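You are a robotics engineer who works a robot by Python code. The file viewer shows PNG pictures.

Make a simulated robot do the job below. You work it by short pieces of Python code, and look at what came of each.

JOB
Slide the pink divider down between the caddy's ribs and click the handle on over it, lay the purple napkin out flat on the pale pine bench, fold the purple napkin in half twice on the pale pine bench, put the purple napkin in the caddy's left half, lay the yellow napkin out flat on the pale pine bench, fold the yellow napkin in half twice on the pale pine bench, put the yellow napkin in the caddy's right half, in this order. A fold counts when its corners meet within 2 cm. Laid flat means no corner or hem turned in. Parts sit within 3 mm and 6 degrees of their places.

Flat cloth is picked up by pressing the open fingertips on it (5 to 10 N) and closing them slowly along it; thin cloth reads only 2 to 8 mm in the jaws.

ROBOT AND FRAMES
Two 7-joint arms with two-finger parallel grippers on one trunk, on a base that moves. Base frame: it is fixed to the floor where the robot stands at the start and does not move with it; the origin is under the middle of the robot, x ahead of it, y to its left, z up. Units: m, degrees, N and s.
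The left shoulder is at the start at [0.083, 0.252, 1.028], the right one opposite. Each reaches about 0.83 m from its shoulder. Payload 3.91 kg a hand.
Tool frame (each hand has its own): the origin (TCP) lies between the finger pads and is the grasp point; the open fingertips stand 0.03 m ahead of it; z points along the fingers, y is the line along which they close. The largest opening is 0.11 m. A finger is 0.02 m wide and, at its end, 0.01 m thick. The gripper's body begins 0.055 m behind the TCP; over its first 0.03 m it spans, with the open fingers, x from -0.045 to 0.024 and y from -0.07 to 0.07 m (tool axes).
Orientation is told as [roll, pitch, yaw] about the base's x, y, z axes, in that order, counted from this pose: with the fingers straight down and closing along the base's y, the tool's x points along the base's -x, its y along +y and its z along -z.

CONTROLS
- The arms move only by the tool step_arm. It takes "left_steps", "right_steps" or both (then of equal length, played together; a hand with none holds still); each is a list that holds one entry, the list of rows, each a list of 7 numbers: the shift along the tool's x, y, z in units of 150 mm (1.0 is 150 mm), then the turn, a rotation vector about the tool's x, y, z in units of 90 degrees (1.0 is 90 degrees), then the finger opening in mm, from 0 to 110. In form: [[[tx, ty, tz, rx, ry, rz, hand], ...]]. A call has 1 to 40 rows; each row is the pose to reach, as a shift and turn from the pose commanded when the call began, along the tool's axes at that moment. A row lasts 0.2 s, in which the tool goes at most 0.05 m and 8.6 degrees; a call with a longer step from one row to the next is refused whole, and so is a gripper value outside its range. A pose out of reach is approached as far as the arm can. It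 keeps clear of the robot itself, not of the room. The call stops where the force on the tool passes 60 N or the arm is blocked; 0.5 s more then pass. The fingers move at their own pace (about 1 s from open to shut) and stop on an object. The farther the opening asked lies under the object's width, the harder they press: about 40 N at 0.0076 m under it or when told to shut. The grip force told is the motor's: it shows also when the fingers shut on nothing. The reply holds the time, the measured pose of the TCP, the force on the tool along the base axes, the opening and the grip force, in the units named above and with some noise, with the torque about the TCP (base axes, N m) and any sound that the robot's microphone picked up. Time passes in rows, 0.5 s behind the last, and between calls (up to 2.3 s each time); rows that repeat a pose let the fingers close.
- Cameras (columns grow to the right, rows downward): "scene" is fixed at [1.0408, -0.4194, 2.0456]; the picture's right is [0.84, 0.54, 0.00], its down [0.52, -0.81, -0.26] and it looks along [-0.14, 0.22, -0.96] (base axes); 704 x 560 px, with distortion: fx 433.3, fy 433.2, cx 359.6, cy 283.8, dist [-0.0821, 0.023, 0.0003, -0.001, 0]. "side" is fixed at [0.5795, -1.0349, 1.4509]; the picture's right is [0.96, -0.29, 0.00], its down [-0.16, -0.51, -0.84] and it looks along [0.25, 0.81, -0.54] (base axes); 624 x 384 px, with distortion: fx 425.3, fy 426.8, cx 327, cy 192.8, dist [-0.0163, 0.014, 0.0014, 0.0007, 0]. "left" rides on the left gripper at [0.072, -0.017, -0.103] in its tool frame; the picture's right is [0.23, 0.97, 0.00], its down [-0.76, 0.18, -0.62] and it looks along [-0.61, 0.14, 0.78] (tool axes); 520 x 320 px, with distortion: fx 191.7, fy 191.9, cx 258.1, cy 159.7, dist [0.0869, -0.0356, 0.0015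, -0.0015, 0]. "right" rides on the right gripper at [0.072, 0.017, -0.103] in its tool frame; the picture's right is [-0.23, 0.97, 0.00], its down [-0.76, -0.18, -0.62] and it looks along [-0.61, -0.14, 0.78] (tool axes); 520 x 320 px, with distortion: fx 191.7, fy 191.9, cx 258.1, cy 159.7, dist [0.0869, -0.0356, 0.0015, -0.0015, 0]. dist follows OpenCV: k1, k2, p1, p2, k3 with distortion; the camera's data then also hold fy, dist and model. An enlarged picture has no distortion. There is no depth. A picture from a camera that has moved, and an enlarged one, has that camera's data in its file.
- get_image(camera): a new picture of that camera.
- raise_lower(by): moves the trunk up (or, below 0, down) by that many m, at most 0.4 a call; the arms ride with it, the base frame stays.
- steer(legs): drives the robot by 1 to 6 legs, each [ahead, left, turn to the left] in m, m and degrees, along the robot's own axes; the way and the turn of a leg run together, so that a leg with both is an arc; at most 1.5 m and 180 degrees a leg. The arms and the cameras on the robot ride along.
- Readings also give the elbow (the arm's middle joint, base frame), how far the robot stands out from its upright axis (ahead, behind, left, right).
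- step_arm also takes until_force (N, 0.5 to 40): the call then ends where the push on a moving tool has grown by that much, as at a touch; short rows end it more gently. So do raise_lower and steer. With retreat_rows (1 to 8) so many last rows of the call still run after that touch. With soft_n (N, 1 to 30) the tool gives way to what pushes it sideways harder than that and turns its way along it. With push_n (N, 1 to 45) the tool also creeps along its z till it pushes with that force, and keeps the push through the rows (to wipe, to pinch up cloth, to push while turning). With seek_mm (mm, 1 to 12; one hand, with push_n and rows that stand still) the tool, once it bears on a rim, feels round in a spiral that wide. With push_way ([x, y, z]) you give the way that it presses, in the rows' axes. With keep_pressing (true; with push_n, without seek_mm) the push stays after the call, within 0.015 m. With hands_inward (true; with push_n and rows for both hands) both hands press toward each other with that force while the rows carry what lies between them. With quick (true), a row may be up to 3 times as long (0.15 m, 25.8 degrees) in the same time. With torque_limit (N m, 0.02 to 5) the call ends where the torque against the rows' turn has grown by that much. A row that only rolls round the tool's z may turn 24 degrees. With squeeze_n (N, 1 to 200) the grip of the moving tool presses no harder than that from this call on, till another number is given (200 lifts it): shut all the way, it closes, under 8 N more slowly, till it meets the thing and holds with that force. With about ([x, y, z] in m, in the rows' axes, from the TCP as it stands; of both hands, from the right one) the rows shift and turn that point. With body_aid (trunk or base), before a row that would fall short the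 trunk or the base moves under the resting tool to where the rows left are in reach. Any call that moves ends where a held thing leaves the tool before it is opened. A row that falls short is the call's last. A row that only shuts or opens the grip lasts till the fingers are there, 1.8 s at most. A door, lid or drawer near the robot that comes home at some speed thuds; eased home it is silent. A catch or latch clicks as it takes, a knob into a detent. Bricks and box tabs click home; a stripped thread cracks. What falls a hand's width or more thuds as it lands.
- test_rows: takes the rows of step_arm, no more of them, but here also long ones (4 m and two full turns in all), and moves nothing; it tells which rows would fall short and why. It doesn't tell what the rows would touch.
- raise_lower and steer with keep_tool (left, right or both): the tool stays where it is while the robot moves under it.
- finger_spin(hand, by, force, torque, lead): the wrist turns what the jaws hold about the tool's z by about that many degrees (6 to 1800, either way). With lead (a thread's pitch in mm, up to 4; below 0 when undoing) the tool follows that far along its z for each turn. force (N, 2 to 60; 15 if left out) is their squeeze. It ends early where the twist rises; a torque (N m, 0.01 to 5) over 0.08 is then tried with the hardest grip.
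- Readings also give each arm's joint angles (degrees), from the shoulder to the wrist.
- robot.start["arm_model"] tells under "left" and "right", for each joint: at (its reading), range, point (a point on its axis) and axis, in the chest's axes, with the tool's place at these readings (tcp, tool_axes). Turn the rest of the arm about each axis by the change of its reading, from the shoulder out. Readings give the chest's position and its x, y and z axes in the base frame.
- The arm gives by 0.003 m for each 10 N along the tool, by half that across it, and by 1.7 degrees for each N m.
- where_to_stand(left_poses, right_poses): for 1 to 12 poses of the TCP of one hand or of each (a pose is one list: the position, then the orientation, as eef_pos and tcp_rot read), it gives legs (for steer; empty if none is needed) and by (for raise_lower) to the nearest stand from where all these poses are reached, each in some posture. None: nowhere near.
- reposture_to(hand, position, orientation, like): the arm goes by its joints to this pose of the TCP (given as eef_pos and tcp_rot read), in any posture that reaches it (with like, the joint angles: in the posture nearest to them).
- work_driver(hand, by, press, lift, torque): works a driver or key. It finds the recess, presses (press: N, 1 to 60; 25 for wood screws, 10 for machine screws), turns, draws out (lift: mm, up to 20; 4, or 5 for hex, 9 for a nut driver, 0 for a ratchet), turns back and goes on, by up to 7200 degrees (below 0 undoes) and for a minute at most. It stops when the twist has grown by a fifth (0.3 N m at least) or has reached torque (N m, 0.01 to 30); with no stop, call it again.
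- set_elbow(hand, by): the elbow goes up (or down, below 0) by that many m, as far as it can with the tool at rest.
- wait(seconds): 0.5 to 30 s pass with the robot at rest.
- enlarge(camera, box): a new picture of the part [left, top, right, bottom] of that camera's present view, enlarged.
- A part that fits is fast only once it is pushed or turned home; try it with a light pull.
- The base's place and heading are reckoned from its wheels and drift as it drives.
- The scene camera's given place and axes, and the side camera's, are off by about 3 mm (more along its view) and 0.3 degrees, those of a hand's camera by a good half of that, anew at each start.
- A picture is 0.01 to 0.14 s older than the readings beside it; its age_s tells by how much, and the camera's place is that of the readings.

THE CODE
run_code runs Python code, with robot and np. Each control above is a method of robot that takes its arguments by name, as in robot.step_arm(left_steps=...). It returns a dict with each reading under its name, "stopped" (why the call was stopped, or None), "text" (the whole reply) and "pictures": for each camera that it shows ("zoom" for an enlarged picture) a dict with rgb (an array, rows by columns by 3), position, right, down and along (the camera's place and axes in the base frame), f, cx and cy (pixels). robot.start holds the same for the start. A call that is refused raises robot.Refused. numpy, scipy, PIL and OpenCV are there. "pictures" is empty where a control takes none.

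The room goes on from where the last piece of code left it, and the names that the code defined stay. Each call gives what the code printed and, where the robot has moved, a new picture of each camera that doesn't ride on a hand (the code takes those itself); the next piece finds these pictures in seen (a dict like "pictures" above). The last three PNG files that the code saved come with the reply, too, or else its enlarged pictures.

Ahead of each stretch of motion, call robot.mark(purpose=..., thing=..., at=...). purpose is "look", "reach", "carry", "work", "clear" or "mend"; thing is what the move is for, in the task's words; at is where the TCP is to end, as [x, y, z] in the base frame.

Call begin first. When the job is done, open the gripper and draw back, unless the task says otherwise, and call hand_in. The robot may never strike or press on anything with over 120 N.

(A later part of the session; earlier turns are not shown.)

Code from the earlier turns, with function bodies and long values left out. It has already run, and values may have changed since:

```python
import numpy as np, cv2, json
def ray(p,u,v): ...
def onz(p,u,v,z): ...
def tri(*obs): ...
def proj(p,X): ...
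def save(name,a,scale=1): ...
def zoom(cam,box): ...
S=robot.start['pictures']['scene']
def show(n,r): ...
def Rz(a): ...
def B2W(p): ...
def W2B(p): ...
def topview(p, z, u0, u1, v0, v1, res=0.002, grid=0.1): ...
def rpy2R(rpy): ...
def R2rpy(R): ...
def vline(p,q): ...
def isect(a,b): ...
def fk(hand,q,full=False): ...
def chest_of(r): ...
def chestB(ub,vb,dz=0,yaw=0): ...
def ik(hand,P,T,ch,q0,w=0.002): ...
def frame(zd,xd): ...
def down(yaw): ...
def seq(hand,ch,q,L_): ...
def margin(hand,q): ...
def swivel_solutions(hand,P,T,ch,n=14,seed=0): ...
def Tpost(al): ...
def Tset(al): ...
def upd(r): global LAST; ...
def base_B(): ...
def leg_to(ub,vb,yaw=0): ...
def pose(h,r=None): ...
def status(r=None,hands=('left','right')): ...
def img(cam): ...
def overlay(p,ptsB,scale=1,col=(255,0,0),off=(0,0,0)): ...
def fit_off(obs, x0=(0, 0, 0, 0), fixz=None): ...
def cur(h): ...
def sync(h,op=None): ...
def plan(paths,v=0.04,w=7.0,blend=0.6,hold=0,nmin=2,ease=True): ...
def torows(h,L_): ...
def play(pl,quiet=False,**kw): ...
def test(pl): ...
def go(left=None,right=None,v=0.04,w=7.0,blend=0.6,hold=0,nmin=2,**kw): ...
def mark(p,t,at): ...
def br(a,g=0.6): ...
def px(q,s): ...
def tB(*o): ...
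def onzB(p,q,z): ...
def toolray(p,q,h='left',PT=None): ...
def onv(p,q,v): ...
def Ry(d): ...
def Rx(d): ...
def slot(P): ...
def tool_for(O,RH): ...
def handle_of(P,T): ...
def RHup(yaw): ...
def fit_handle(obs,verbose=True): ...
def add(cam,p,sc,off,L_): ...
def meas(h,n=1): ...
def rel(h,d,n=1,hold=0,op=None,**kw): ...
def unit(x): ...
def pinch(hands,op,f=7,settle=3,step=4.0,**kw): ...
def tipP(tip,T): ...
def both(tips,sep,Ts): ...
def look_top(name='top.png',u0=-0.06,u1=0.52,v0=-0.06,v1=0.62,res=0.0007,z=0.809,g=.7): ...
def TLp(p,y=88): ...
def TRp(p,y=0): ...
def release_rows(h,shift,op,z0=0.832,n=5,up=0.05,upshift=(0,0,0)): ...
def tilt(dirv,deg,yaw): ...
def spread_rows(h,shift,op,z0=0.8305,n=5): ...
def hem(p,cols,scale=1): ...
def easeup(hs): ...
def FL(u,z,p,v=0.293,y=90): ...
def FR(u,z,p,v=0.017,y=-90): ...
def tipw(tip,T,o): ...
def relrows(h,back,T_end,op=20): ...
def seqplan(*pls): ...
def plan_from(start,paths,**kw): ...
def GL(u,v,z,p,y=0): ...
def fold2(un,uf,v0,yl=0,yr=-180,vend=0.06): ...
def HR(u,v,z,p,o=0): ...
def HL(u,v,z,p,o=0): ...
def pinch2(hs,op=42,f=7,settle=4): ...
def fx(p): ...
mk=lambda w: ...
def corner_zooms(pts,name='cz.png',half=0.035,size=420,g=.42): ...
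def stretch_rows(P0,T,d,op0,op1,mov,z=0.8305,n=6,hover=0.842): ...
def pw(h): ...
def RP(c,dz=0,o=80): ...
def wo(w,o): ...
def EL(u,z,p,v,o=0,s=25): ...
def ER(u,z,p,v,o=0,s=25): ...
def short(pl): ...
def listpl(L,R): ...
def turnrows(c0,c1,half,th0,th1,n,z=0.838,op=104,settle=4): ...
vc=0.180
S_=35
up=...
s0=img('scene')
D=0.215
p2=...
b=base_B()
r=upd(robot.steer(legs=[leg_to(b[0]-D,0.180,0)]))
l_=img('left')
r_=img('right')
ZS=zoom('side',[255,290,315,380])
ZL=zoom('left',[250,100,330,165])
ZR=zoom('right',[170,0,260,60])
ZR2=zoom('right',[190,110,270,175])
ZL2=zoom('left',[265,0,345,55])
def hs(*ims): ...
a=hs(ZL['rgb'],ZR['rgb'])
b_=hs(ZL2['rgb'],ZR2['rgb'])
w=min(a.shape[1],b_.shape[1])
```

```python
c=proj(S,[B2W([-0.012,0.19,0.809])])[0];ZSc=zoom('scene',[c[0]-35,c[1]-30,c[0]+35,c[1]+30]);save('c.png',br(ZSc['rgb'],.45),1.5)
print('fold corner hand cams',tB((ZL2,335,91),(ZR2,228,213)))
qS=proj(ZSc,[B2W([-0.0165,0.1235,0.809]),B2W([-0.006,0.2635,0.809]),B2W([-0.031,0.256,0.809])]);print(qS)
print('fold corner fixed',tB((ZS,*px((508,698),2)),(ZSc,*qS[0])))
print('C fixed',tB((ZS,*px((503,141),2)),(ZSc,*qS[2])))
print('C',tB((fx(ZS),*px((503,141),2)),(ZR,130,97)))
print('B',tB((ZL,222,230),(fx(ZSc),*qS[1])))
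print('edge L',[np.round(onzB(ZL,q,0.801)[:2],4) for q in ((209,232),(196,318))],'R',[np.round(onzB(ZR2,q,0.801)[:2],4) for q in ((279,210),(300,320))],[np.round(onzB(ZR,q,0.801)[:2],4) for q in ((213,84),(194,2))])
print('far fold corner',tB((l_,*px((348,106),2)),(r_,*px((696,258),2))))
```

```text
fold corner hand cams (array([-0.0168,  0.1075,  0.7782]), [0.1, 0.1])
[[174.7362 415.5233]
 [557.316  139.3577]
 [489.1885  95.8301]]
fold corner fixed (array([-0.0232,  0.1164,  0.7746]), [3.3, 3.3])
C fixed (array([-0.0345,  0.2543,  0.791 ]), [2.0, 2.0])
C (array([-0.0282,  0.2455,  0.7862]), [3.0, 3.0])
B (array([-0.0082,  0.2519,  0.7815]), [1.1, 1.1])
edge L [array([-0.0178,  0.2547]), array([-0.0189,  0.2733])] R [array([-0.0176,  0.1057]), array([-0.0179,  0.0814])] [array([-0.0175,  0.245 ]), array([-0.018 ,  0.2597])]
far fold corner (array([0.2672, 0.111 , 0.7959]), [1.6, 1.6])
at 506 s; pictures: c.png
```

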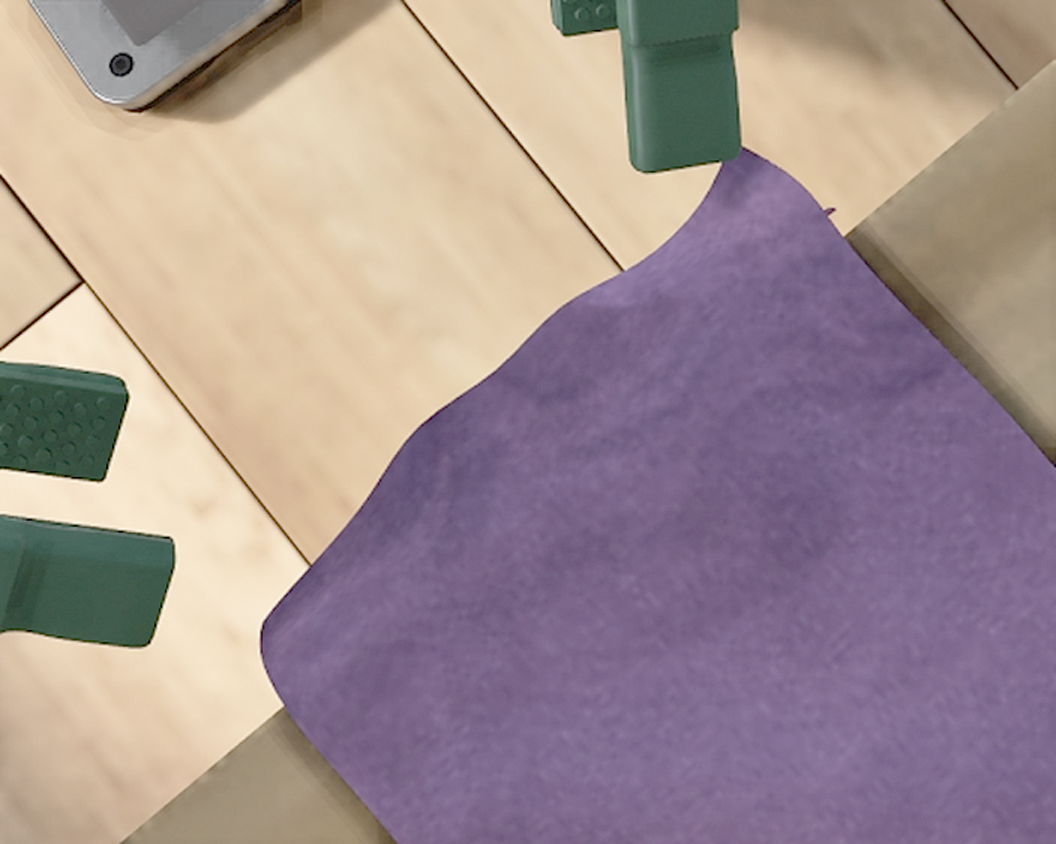

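```python
print('top edge',[np.round(onzB(ZL,q,0.801)[:2],4) for q in ((147,222),(133,318))],[np.round(onzB(ZR,q,0.801)[:2],4) for q in ((276,82),(268,10))])
print('side face bottom at u=0.003:',[np.round(onzB(ZL,(209,232),z)[0],4) for z in (0.77,0.775,0.78)])
def EC(h,u,z,p,v,o,s=35):
    """pose from the lower pad's outer end corner"""
    T=Ry(p)@Rx(-s if h=='left' else s)@down(90 if h=='left' else -90);n=T[:,1]*(1 if h=='left' else -1)
    tip=np.array([u,v,z])+0.010*T[:,0]-n*o/2000
    return (tipP(tip,T),T,o)
sc=[(-0.048,0.805,-55,64),(-0.04,0.768,-60,70),(-0.02,0.763,-60,70),(-0.001,0.766,-60,66),(-0.004,0.776,-60,56),(-0.012,0.787,-60,44),(-0.012,0.798,-60,30),(-0.001,0.801,-60,20)]
VL,VR=0.251,0.115
pl=plan({'left':[EC('left',u,z,p_,VL,o) for u,z,p_,o in sc],'right':[EC('right',u,z,p_,VR,o) for u,z,p_,o in sc]},v=[0.025,0.025,0.02,0.015,0.008,0.008,0.008,0.008],blend=0.35)
print(len(pl['left']),short(pl))
for w in sc: print(np.round(EC('left',w[0],w[1],w[2],VL,w[3])[0],3))
```

```text
top edge [array([-0.0008,  0.2548]), array([-0.0023,  0.2767])] [array([-0.0032,  0.2495]), array([-0.0017,  0.2636])]
side face bottom at u=0.003: [np.float64(0.003), np.float64(-0.0004), np.float64(-0.0037)]
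12 OK
[-0.054  0.26   0.849]
[-0.049  0.26   0.813]
[-0.029  0.26   0.808]
[-0.011  0.26   0.81 ]
[-0.016  0.26   0.815]
[-0.027  0.26   0.821]
[-0.031  0.26   0.826]
[-0.022  0.26   0.825]
at 506 s; pictures: scene, side
```

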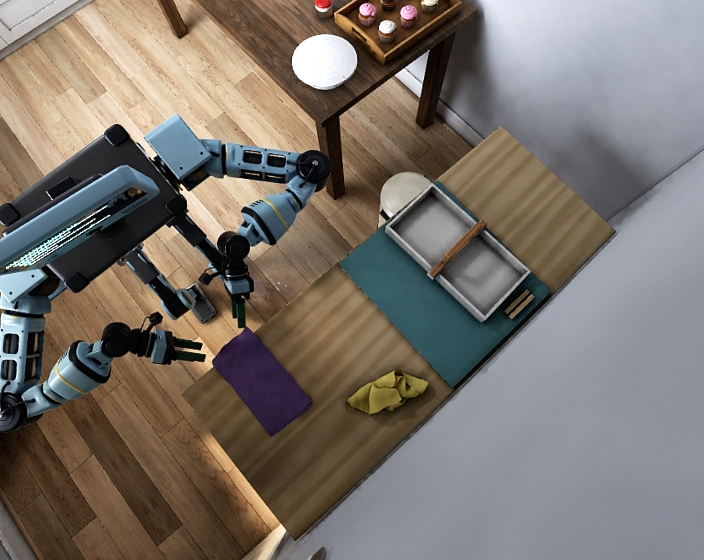

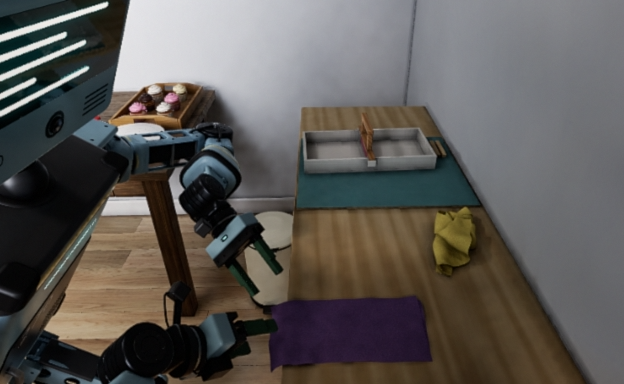

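```python
mark('reach','purple napkin corners',EC('left',-0.002,0.801,-60,VL,0)[0])
sc1=[(-0.048,0.805,-55,68),(-0.04,0.768,-60,68),(-0.02,0.764,-60,68),(-0.002,0.768,-60,68)]
pl=plan({'left':[EC('left',u,z,p_,VL,o) for u,z,p_,o in sc1],'right':[EC('right',u,z,p_,VR,o) for u,z,p_,o in sc1]},v=[0.022,0.02,0.014,0.01],blend=0.35)
r=play(pl)
l_=img('left');r_=img('right')
save('l.png',br(l_['rgb'],.55),2);save('r.png',br(r_['rgb'],.55),2)
ZS=zoom('side',[255,290,315,380]);save('s.png',br(ZS['rgb'],.45),1)
```

```text
left [-0.0115  0.2591  0.814 ] [-64.5  16.8  59. ] F [ 0.  -0.1  0.5] M [-0.01  0.01  0.04] open 0.0682 grip 0.1 q [  59.   38.  -45.  132. -160.   54.  -42.] elb [-0.29  0.62  0.79]
right [-0.0106  0.1047  0.813 ] [ 64.3  16.8 -58.9] F [-0.7 -0.1 -0.4] M [-0.   -0.03  0.03] open 0.0683 grip 0.0 q [  57.   34.  -42.  131. -159.   56.  -47.] elb [-0.3  -0.24  0.77]
stopped None base [-0.512  0.179  0.037] chest [-0.441  0.178  1.038] t 508.5
["left joints allow a turn about the tool's z of: [140.0, -150.0]", "right joints allow a turn about the tool's z of: [130.0, -140.0]"]
at 509 s; pictures: scene, side, l.png, r.png, s.png
```

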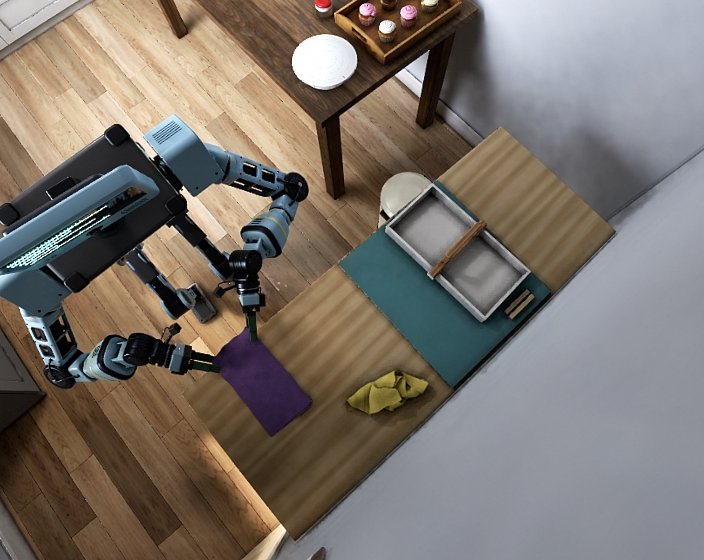

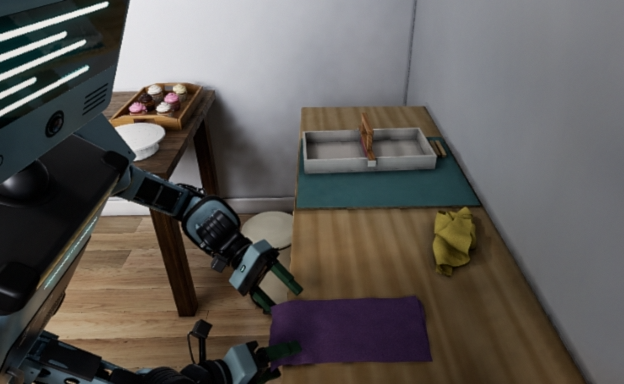

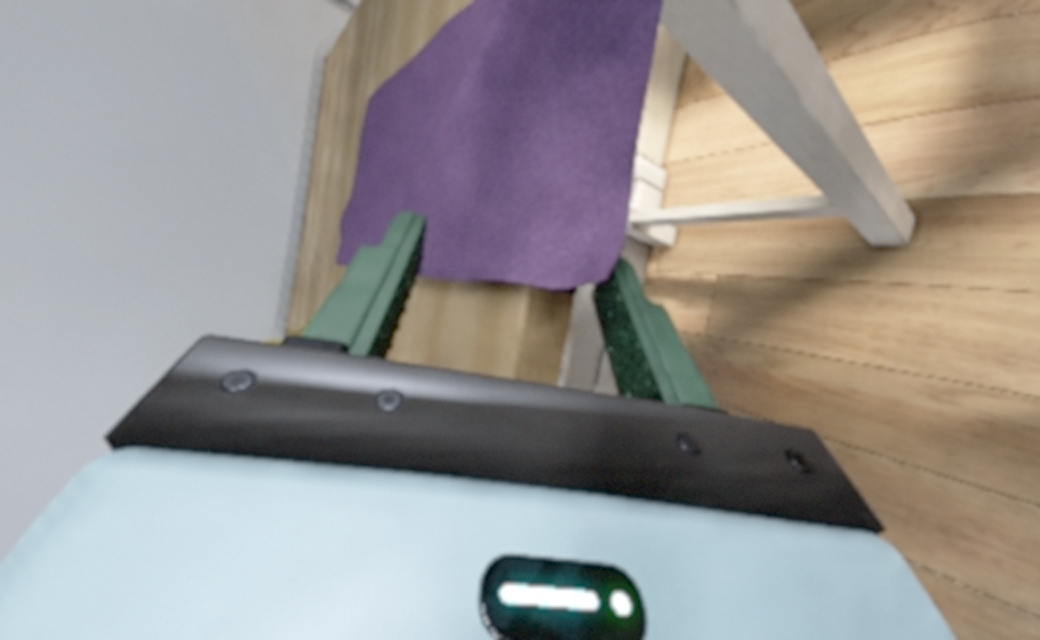

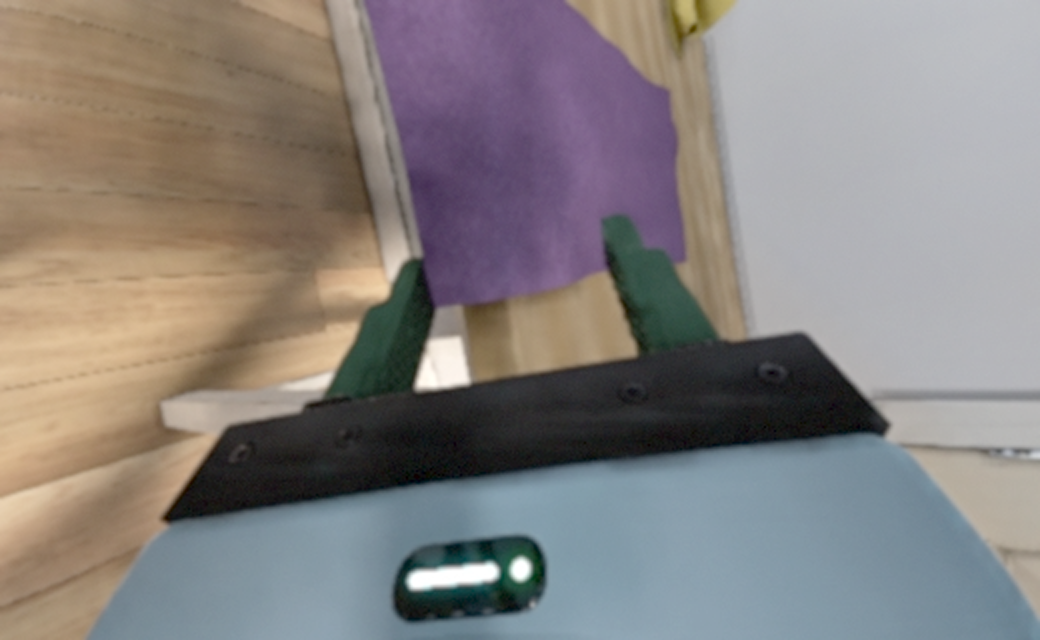

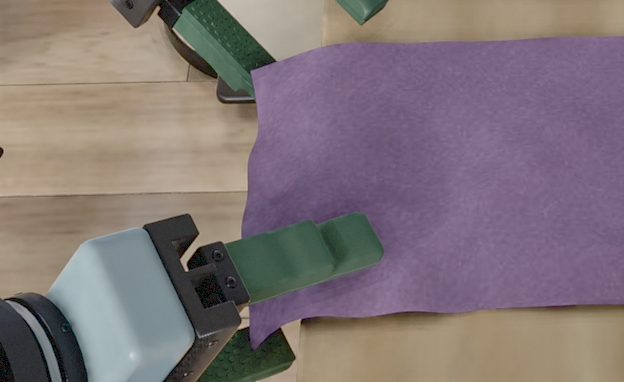

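```python
ZLb=zoom('left',[245,110,335,190]);ZRb=zoom('right',[185,115,275,190])
save('c.png',hs(ZLb['rgb'],ZRb['rgb']),1.3)
for z in (0.801,):
    print('edge',[np.round(onzB(l_,px(q,2),z)[:2],4) for q in ((527,295),(517,370))],[np.round(onzB(r_,px(q,2),z)[:2],4) for q in ((508,305),(515,370))])
for h in ('left','right'):
    P,T=pose(h);n=T[:,1]*(1 if h=='left' else -1);print(h,'lower outer corner',P+0.03*T[:,2]+n*0.034-0.01*T[:,0])
```

```text
edge [array([0.0006, 0.2567]), array([-0.0021,  0.2852])] [array([-0.0035,  0.1041]), array([-0.0065,  0.0805])]
left lower outer corner [-0.0024  0.2501  0.7694]
right lower outer corner [-0.0017  0.1137  0.7683]
at 509 s; pictures: c.png
```

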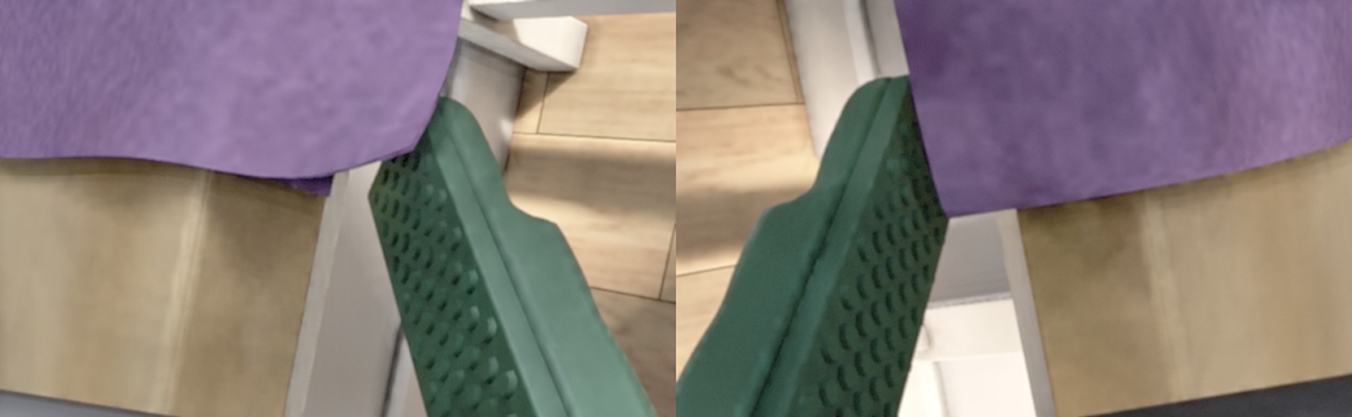

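```python
print('B',tB((ZLb,*px((329,196),1.3)),(fx(ZSc),*qS[1])),tB((ZLb,*px((329,196),1.3)),(ZL,222,230)))
print('C',tB((ZLb,*px((418,148),1.3)),(ZR,130,97)))
print('top edge L',[np.round(onzB(ZLb,px(q,1.3),0.801)[:2],4) for q in ((207,180),(168,400))])
print('top edge R',[np.round(onzB(ZRb,px((q[0]-676,q[1]),1.3),0.801)[:2],4) for q in ((1146,200),(1177,385))])
P,T=pose('left');print(proj(ZLb,[B2W(P+0.03*T[:,2]+T[:,1]*0.034+s*0.01*T[:,0]) for s in (-1,1)])*1.3)
```

```text
B (array([-0.0076,  0.2521,  0.7833]), [1.1, 1.1]) (array([-0.0131,  0.2534,  0.7889]), [0.2, 0.2])
C (array([-0.0289,  0.2459,  0.7909]), [0.3, 0.3])
top edge L [array([-0.0004,  0.2545]), array([-0.0013,  0.2869])]
top edge R [array([-0.0028,  0.105 ]), array([-0.0037,  0.0802])]
[[367.5234 186.5358]
 [413.6749  78.912 ]]
at 509 s; pictures: none, as the robot has not moved
```

```python
VL,VR=0.2525,0.1145
arc=[(-0.0045,0.772,62),(-0.006,0.777,56),(-0.009,0.782,50),(-0.013,0.788,44),(-0.016,0.794,38),(-0.015,0.799,32),(-0.010,0.801,26),(-0.005,0.802,20),(-0.004,0.802,16),(-0.004,0.802,16)]
pl={'left':[EC('left',u,z,-60,VL,o) for u,z,o in arc],'right':[EC('right',u-0.002,z,-60,VR,o) for u,z,o in arc]}
print(short(pl));r=play(pl)
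ZLb=zoom('left',[215,100,315,180]);ZRb=zoom('right',[205,100,305,180])
save('c.png',hs(ZLb['rgb'],ZRb['rgb']),1.3)
ZS=zoom('side',[255,280,315,380]);save('s.png',br(ZS['rgb'],.45),1)
corner_zooms([(-0.012,0.255),(-0.012,0.125)],size=400)
```

```text
OK
left [-0.0281  0.2613  0.826 ] [-64.5  16.8  59. ] F [-0.4  0.2  0.3] M [-0.01  0.01 -0.02] open 0.0165 grip 0.2 q [  58.   39.  -44.  136. -160.   57.  -41.] elb [-0.29  0.63  0.79]
right [-0.028   0.1036  0.824 ] [ 64.4  16.8 -59. ] F [-0.7 -0.3 -0.1] M [-0.01 -0.02 -0.01] open 0.0163 grip 0.0 q [  56.   35.  -42.  136. -160.   60.  -45.] elb [-0.3  -0.25  0.77]
stopped None base [-0.512  0.179  0.037] chest [-0.441  0.178  1.038] t 510.8
["left joints allow a turn about the tool's z of: [140.0, -150.0]", "right joints allow a turn about the tool's z of: [130.0, -140.0]"]
at 511 s; pictures: scene, side, c.png, s.png, cz.png
```

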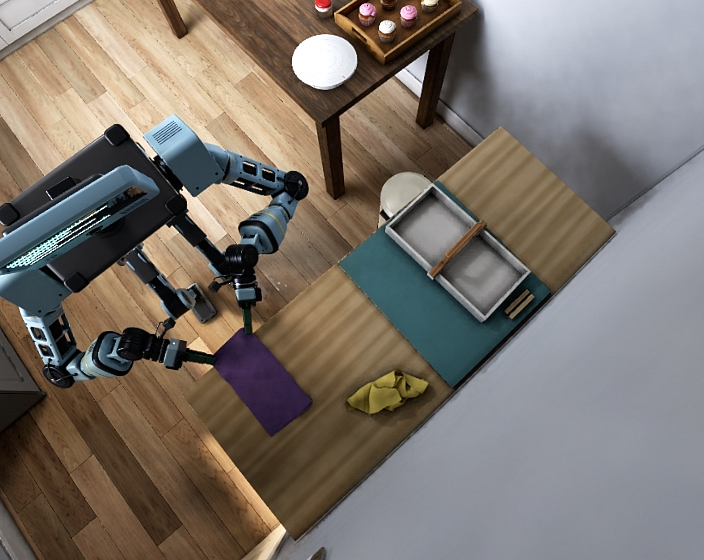

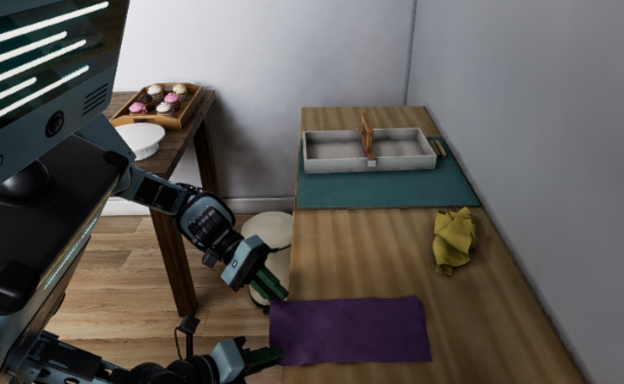

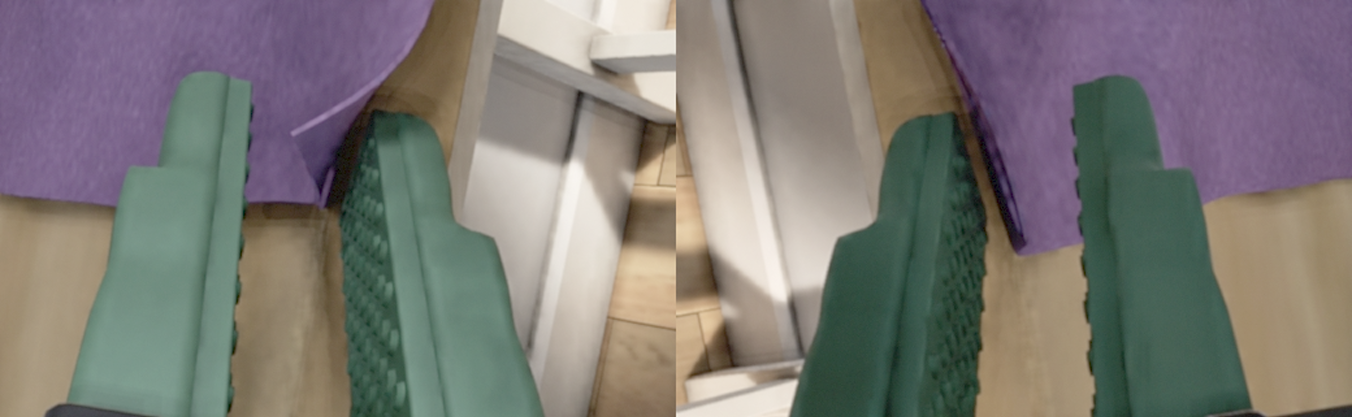

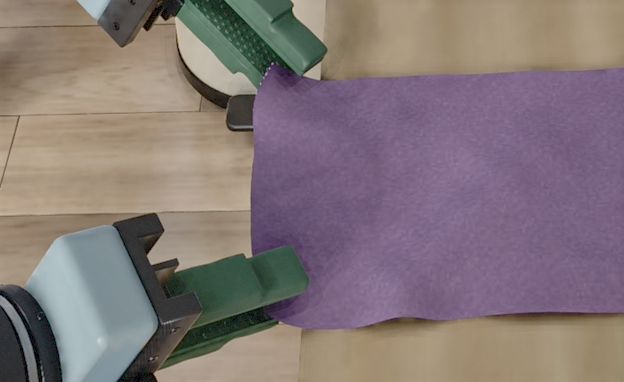

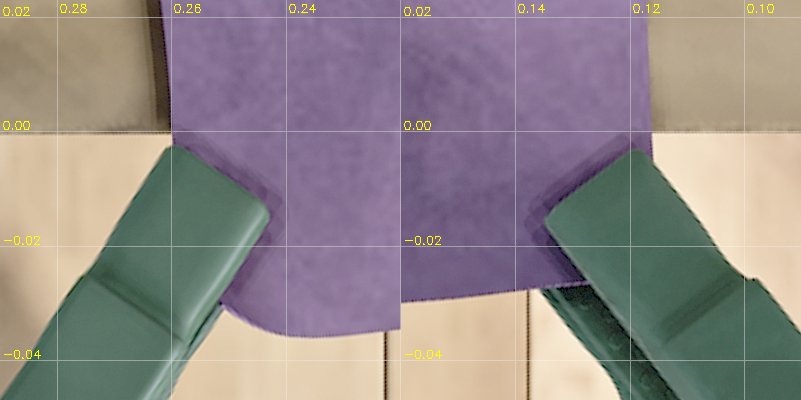

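```python
cl=[(-0.004,0.802,10),(-0.004,0.802,4),(-0.004,0.802,0),(-0.004,0.802,0)]
r=play({'left':[EC('left',u,z,-60,VL,o) for u,z,o in cl],'right':[EC('right',u-0.002,z,-60,VR,o) for u,z,o in cl]})
def tipof(h): P,T,_=cur(h);return P+0.03*T[:,2]
vL,vR=tipof('left')[1],tipof('right')[1];duL,duR=0.001,-0.001;print(tipof('left'),tipof('right'))
mark('work','purple napkin second fold',EL(0.138,0.815,22,vL,0,S_)[0])
ws=[(-0.014,0.83,-52),(-0.018,0.865,-40)]
go(left=[EL(u+duL,z,p_,vL,0,S_) for u,z,p_ in ws],right=[ER(u+duR,z,p_,vR,0,S_) for u,z,p_ in ws],v=0.02)
l_=img('left');r_=img('right')
save('l.png',br(l_['rgb'],.55),2);save('r.png',br(r_['rgb'],.55),2)
ZLb=zoom('left',[215,80,315,160]);ZRb=zoom('right',[205,80,305,160])
save('c.png',hs(ZLb['rgb'],ZRb['rgb']),1.3)
```

```text
left [-0.0322  0.2613  0.8197] [-65.   16.7  58.9] F [ 0.4 -0.5  2.8] M [-0.02 -0.15  0.  ] open 0.002 grip 40.4 q [  57.   39.  -44.  136. -162.   56.  -41.] elb [-0.3   0.62  0.78]
right [-0.0309  0.1054  0.8175] [ 64.6  16.7 -59. ] F [ 0.2 -0.4  1.7] M [ 0.03 -0.14 -0.03] open 0.0021 grip 40.1 q [  54.   34.  -42.  135. -162.   58.  -46.] elb [-0.31 -0.25  0.76]
stopped None base [-0.512  0.179  0.037] chest [-0.441  0.178  1.038] t 512.1
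["left joints allow a turn about the tool's z of: [140.0, -150.0]", "right joints allow a turn about the tool's z of: [130.0, -130.0]"]
[-0.009   0.2443  0.8049] [-0.011   0.1227  0.8049]
left [-0.0335  0.2624  0.8856] [-45.5  26.2  66. ] F [-0.4 -0.1  0.2] M [ 0.03 -0.04 -0.01] open 0.0019 grip 40.7 q [  75.   36.  -39.  136. -131.   80.  -33.] elb [-0.22  0.61  0.83]
right [-0.035   0.1046  0.8818] [ 45.7  25.8 -65.7] F [-0.1  0.8  1.4] M [ 0.02 -0.07 -0.01] open 0.0023 grip 39.4 q [  72.   30.  -36.  135. -134.   85.  -36.] elb [-0.22 -0.22  0.81]
stopped None base [-0.512  0.179  0.037] chest [-0.441  0.178  1.038] t 514.1
["left joints allow a turn about the tool's z of: [220.0, -250.0]", "right joints allow a turn about the tool's z of: [160.0, -220.0]"]
at 514 s; pictures: scene, side, l.png, r.png, c.png
```

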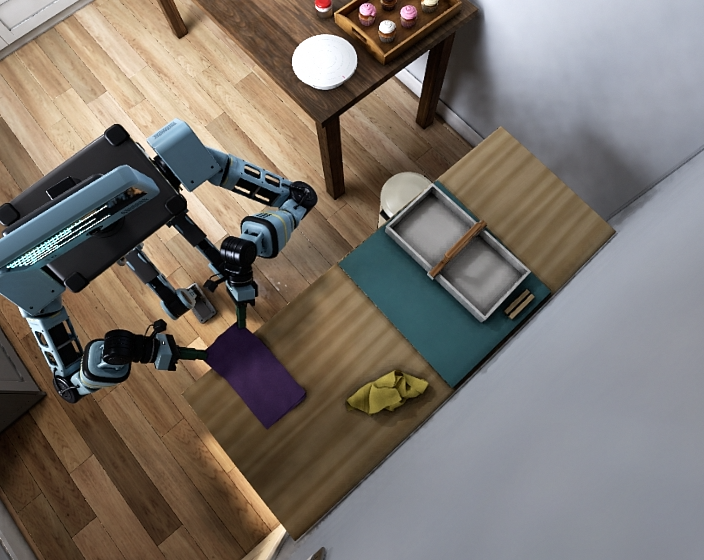

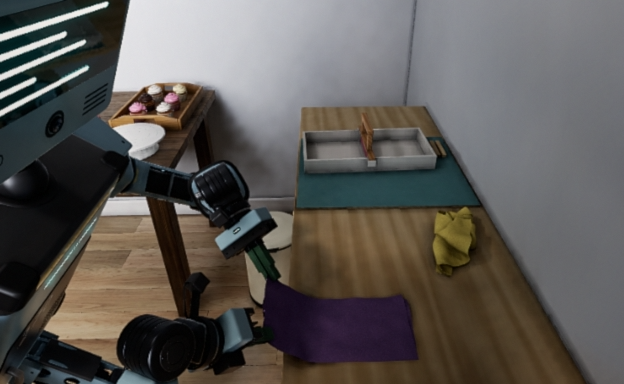

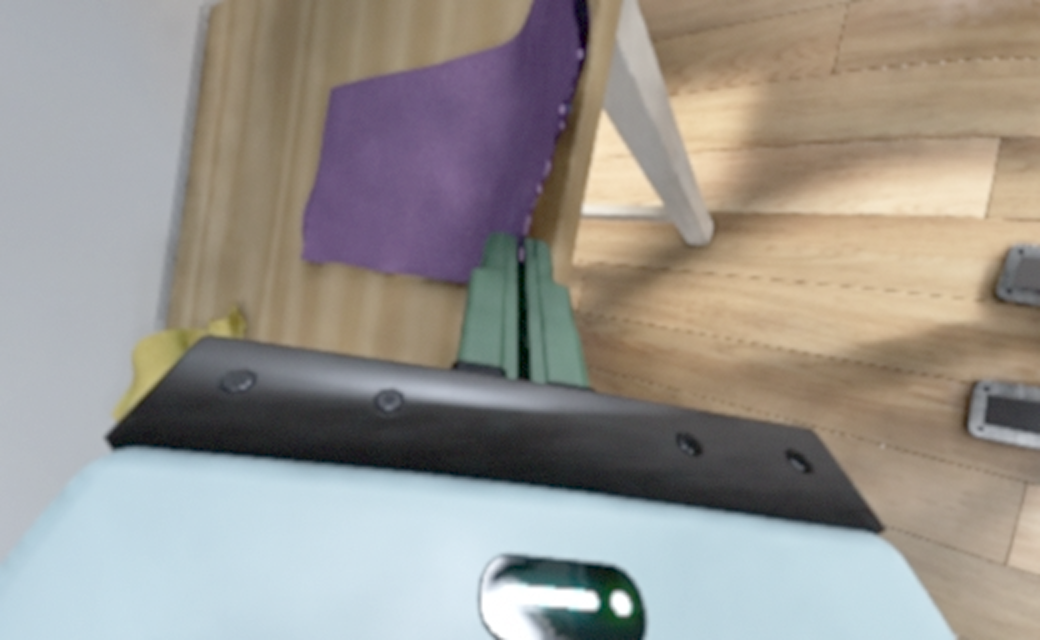

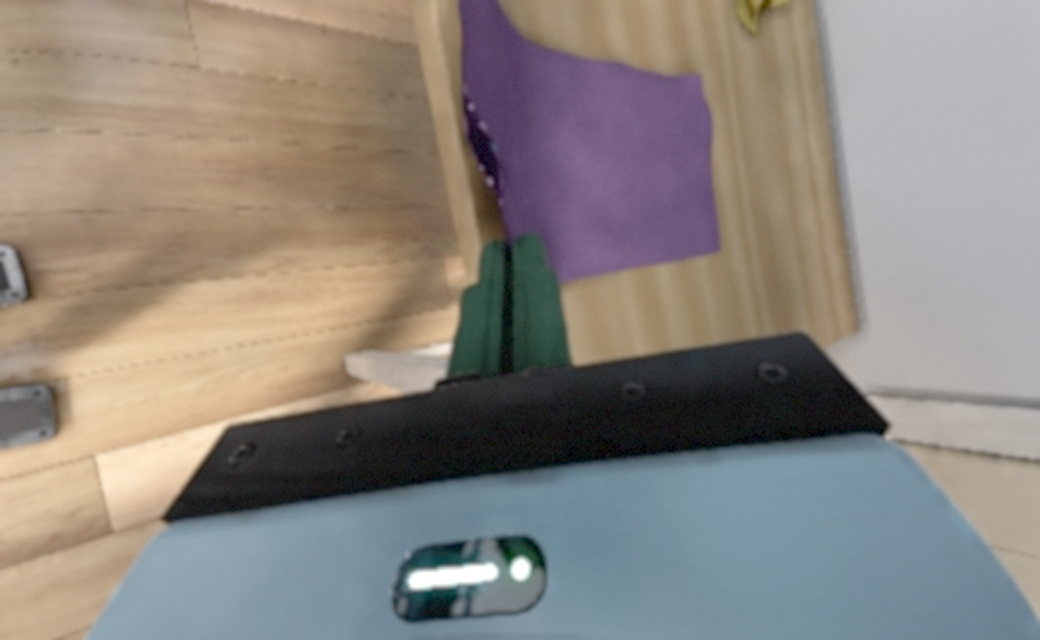

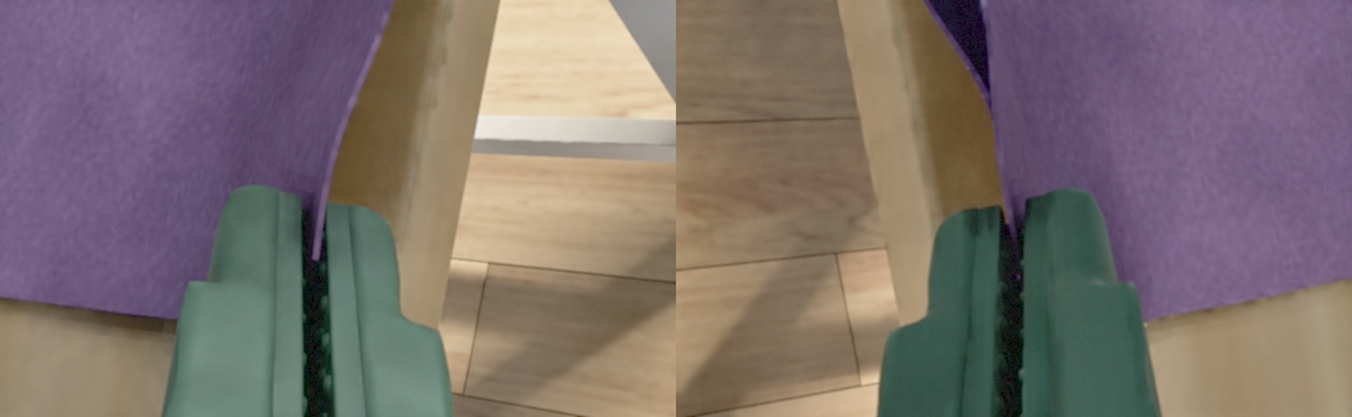

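```python
ws=[(-0.022,0.90,-27),(-0.02,0.932,-12)]
go(left=[EL(u+duL,z,p_,vL,0,S_) for u,z,p_ in ws],right=[ER(u+duR,z,p_,vR,0,S_) for u,z,p_ in ws],v=0.02)
l_=img('left');r_=img('right')
save('c.png',hs(l_['rgb'],r_['rgb']),1.3)
p=look_top(name='top.png',u0=-0.08,u1=0.26,v0=0.06,v1=0.32,res=0.0004)
ZS=zoom('side',[240,220,420,384]);save('s.png',br(ZS['rgb'],.45),1.5)
```

```text
left [-0.0246  0.2618  0.9566] [-14.4  34.2  81.8] F [ 0.2 -1.1 -0.6] M [ 0.   -0.04 -0.01] open 0.0019 grip 40.1 q [ 94.  28. -35. 118. -99.  98. -21.] elb [-0.15  0.57  0.89]
right [-0.0253  0.1045  0.9537] [ 14.6  33.8 -81.6] F [-0.1  0.5  0.1] M [-0.   -0.03 -0.01] open 0.0023 grip 39.7 q [  94.   26.  -35.  118. -101.  100.  -21.] elb [-0.15 -0.2   0.89]
stopped None base [-0.512  0.179  0.037] chest [-0.441  0.179  1.035] t 516.0
["left joints allow a turn about the tool's z of: [150.0, -190.0]", "right joints allow a turn about the tool's z of: [190.0, -150.0]"]
at 516 s; pictures: scene, side, c.png, top.png, s.png
```

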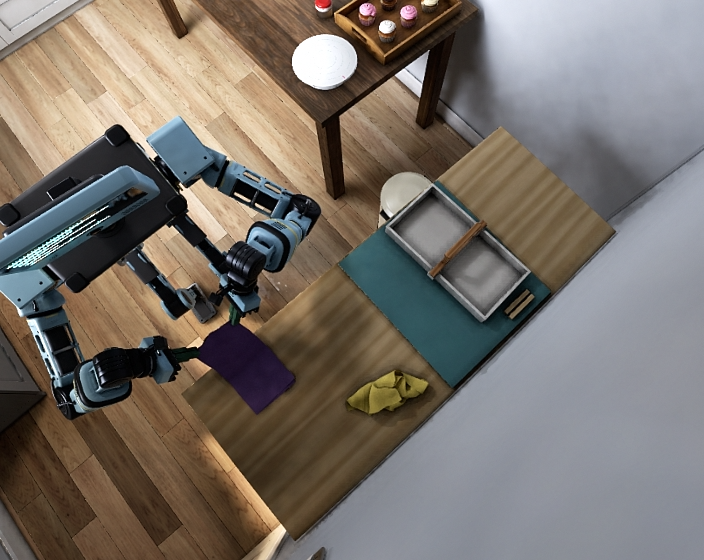

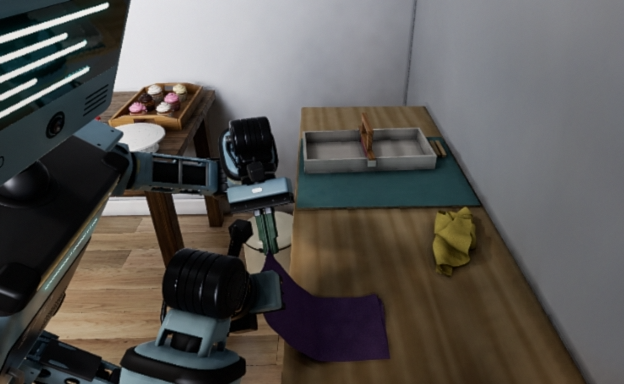

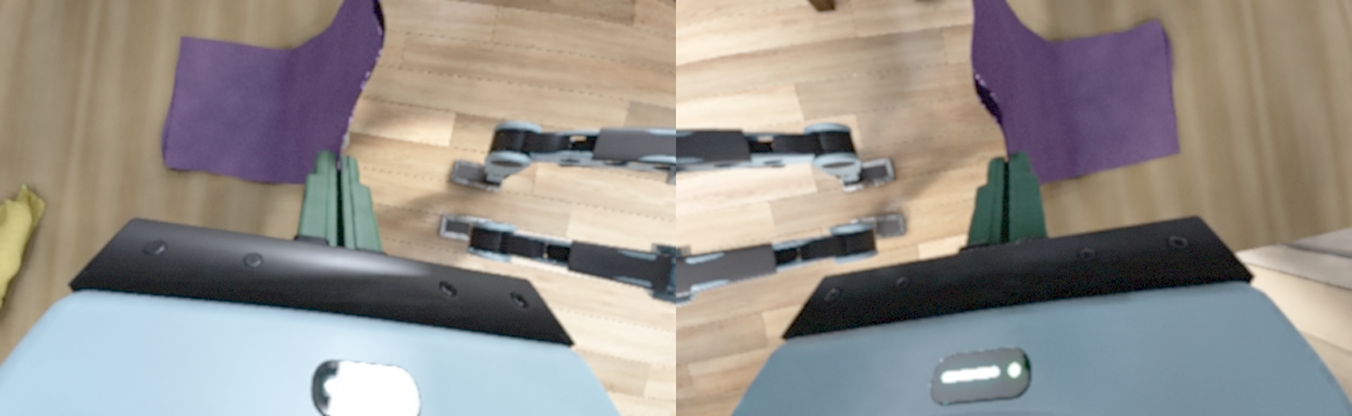

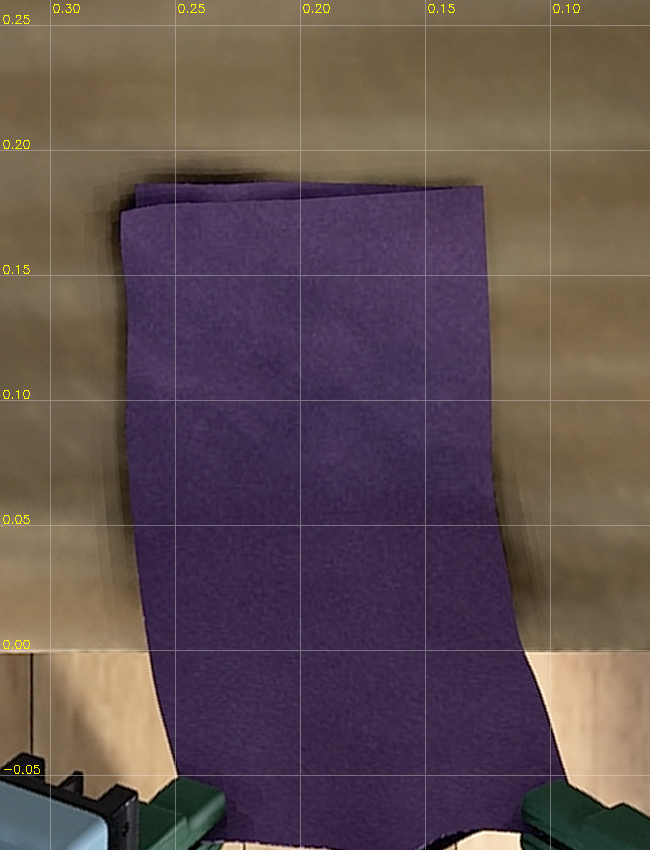

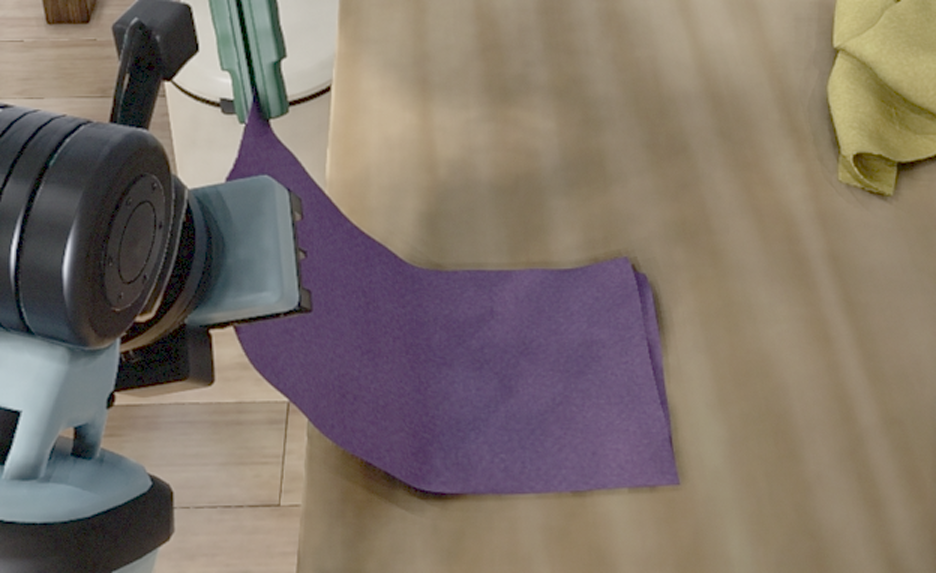

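```python
vL+=0.008;vR+=0.008
ws=[(-0.027,0.952,-8),(-0.01,0.947,-3),(0.018,0.932,3)]
go(left=[EL(u+duL,z,p_,vL,0,S_) for u,z,p_ in ws],right=[ER(u+duR,z,p_,vR,0,S_) for u,z,p_ in ws],v=0.014,blend=0.3)
l_=img('left');r_=img('right')
save('c.png',hs(l_['rgb'],r_['rgb']),1.3)
save('lt.png',np.hstack([br(topview(p_,0.806,0.08,0.22,0.09,0.29,0.0004,0.02),.55) for p_ in (l_,r_)]))
p=look_top(name='top.png',u0=-0.08,u1=0.26,v0=0.06,v1=0.32,res=0.0004)
```

```text
left [0.0193 0.2715 0.9569] [ 3.8 35.2 92.2] F [-0.2  0.   0.6] M [ 0.02 -0.04 -0.02] open 0.0019 grip 39.8 q [102.  28. -42.  98. -87.  99. -25.] elb [-0.13  0.57  0.93]
right [0.0177 0.1148 0.9575] [ -3.6  34.7 -92.3] F [0.1 0.1 1.1] M [ 0.02 -0.04  0.01] open 0.0023 grip 40.5 q [103.  24. -43.  98. -89.  98. -22.] elb [-0.13 -0.19  0.93]
stopped None base [-0.512  0.179  0.037] chest [-0.441  0.179  1.038] t 518.1
["left joints allow a turn about the tool's z of: [140.0, -200.0]", "right joints allow a turn about the tool's z of: [190.0, -150.0]"]
at 518 s; pictures: scene, side, c.png, lt.png, top.png
```

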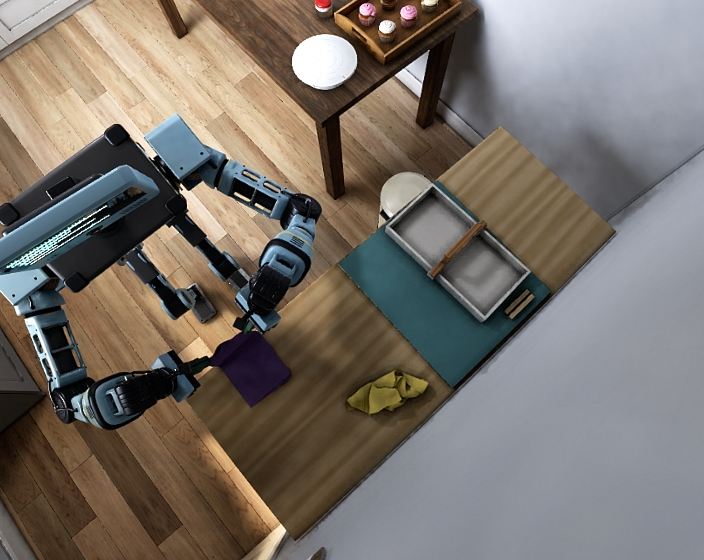

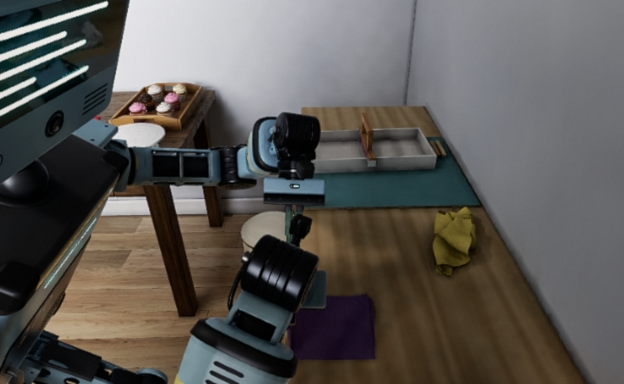

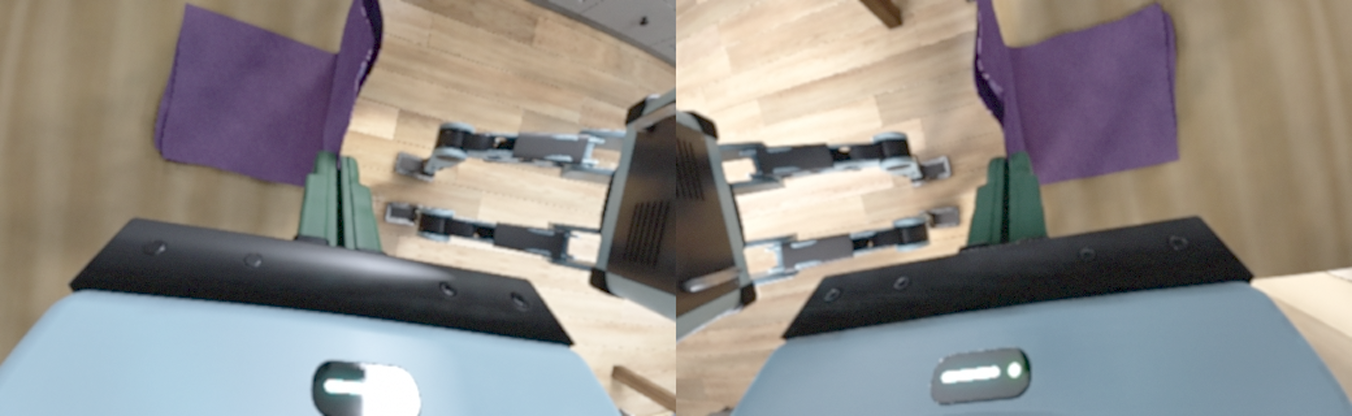

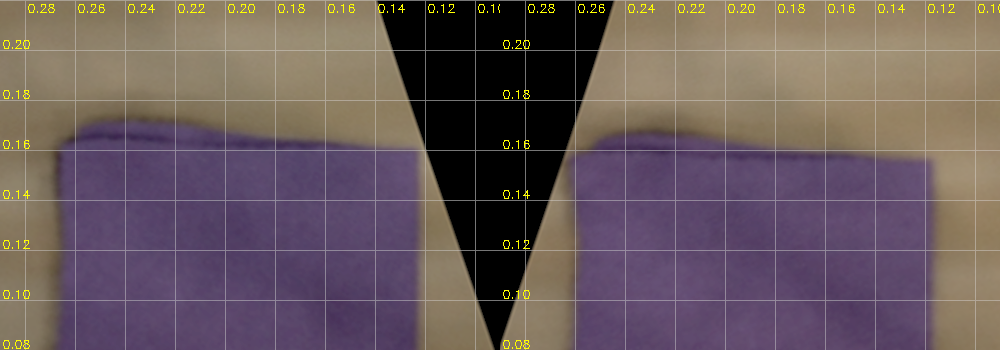

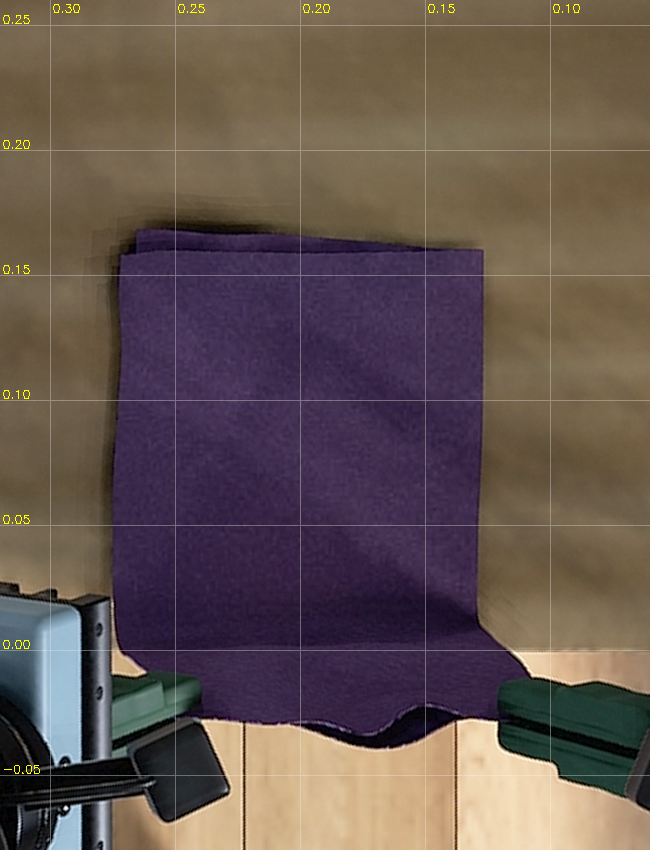

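```python
vL,vR=0.2565,0.135;duL,duR=0.003,-0.002
ws=[(0.05,0.907,9),(0.085,0.874,15),(0.115,0.842,20),(0.135,0.821,22)]
pl=plan({'left':[EL(u+duL,z,p_,vL,0,S_) for u,z,p_ in ws],'right':[ER(u+duR,z,p_,vR,0,S_) for u,z,p_ in ws]},v=0.016)
print(short(pl));r=play(pl)
l_=img('left');r_=img('right')
save('c.png',hs(l_['rgb'],r_['rgb']),1.3)
p=look_top(name='top.png',u0=-0.04,u1=0.22,v0=0.06,v1=0.32,res=0.0004)
ZLb=zoom('left',[170,60,330,170]);ZRb=zoom('right',[190,60,350,170]);save('z.png',hs(ZLb['rgb'],ZRb['rgb']),1.3)
```

```text
OK
left [0.1465 0.2734 0.8454] [ 26.   32.1 104.8] F [-0.2 -0.6  0. ] M [ 0.01 -0.03  0.  ] open 0.0019 grip 40.3 q [111.   7. -50.  31. -89. 103. -59.] elb [-0.1   0.45  0.97]
right [0.1418 0.1156 0.8434] [ -26.4   32.  -104.9] F [ 0.3 -0.2  0.4] M [ 0.03 -0.02 -0.02] open 0.002 grip 40.2 q [111.   4. -50.  31. -89. 101. -57.] elb [-0.1  -0.07  0.97]
stopped None base [-0.512  0.179  0.037] chest [-0.441  0.179  1.038] t 521.4
["left joints allow a turn about the tool's z of: [110.0, -230.0]", "right joints allow a turn about the tool's z of: [230.0, -110.0]"]
at 522 s; pictures: scene, side, c.png, top.png, z.png
```

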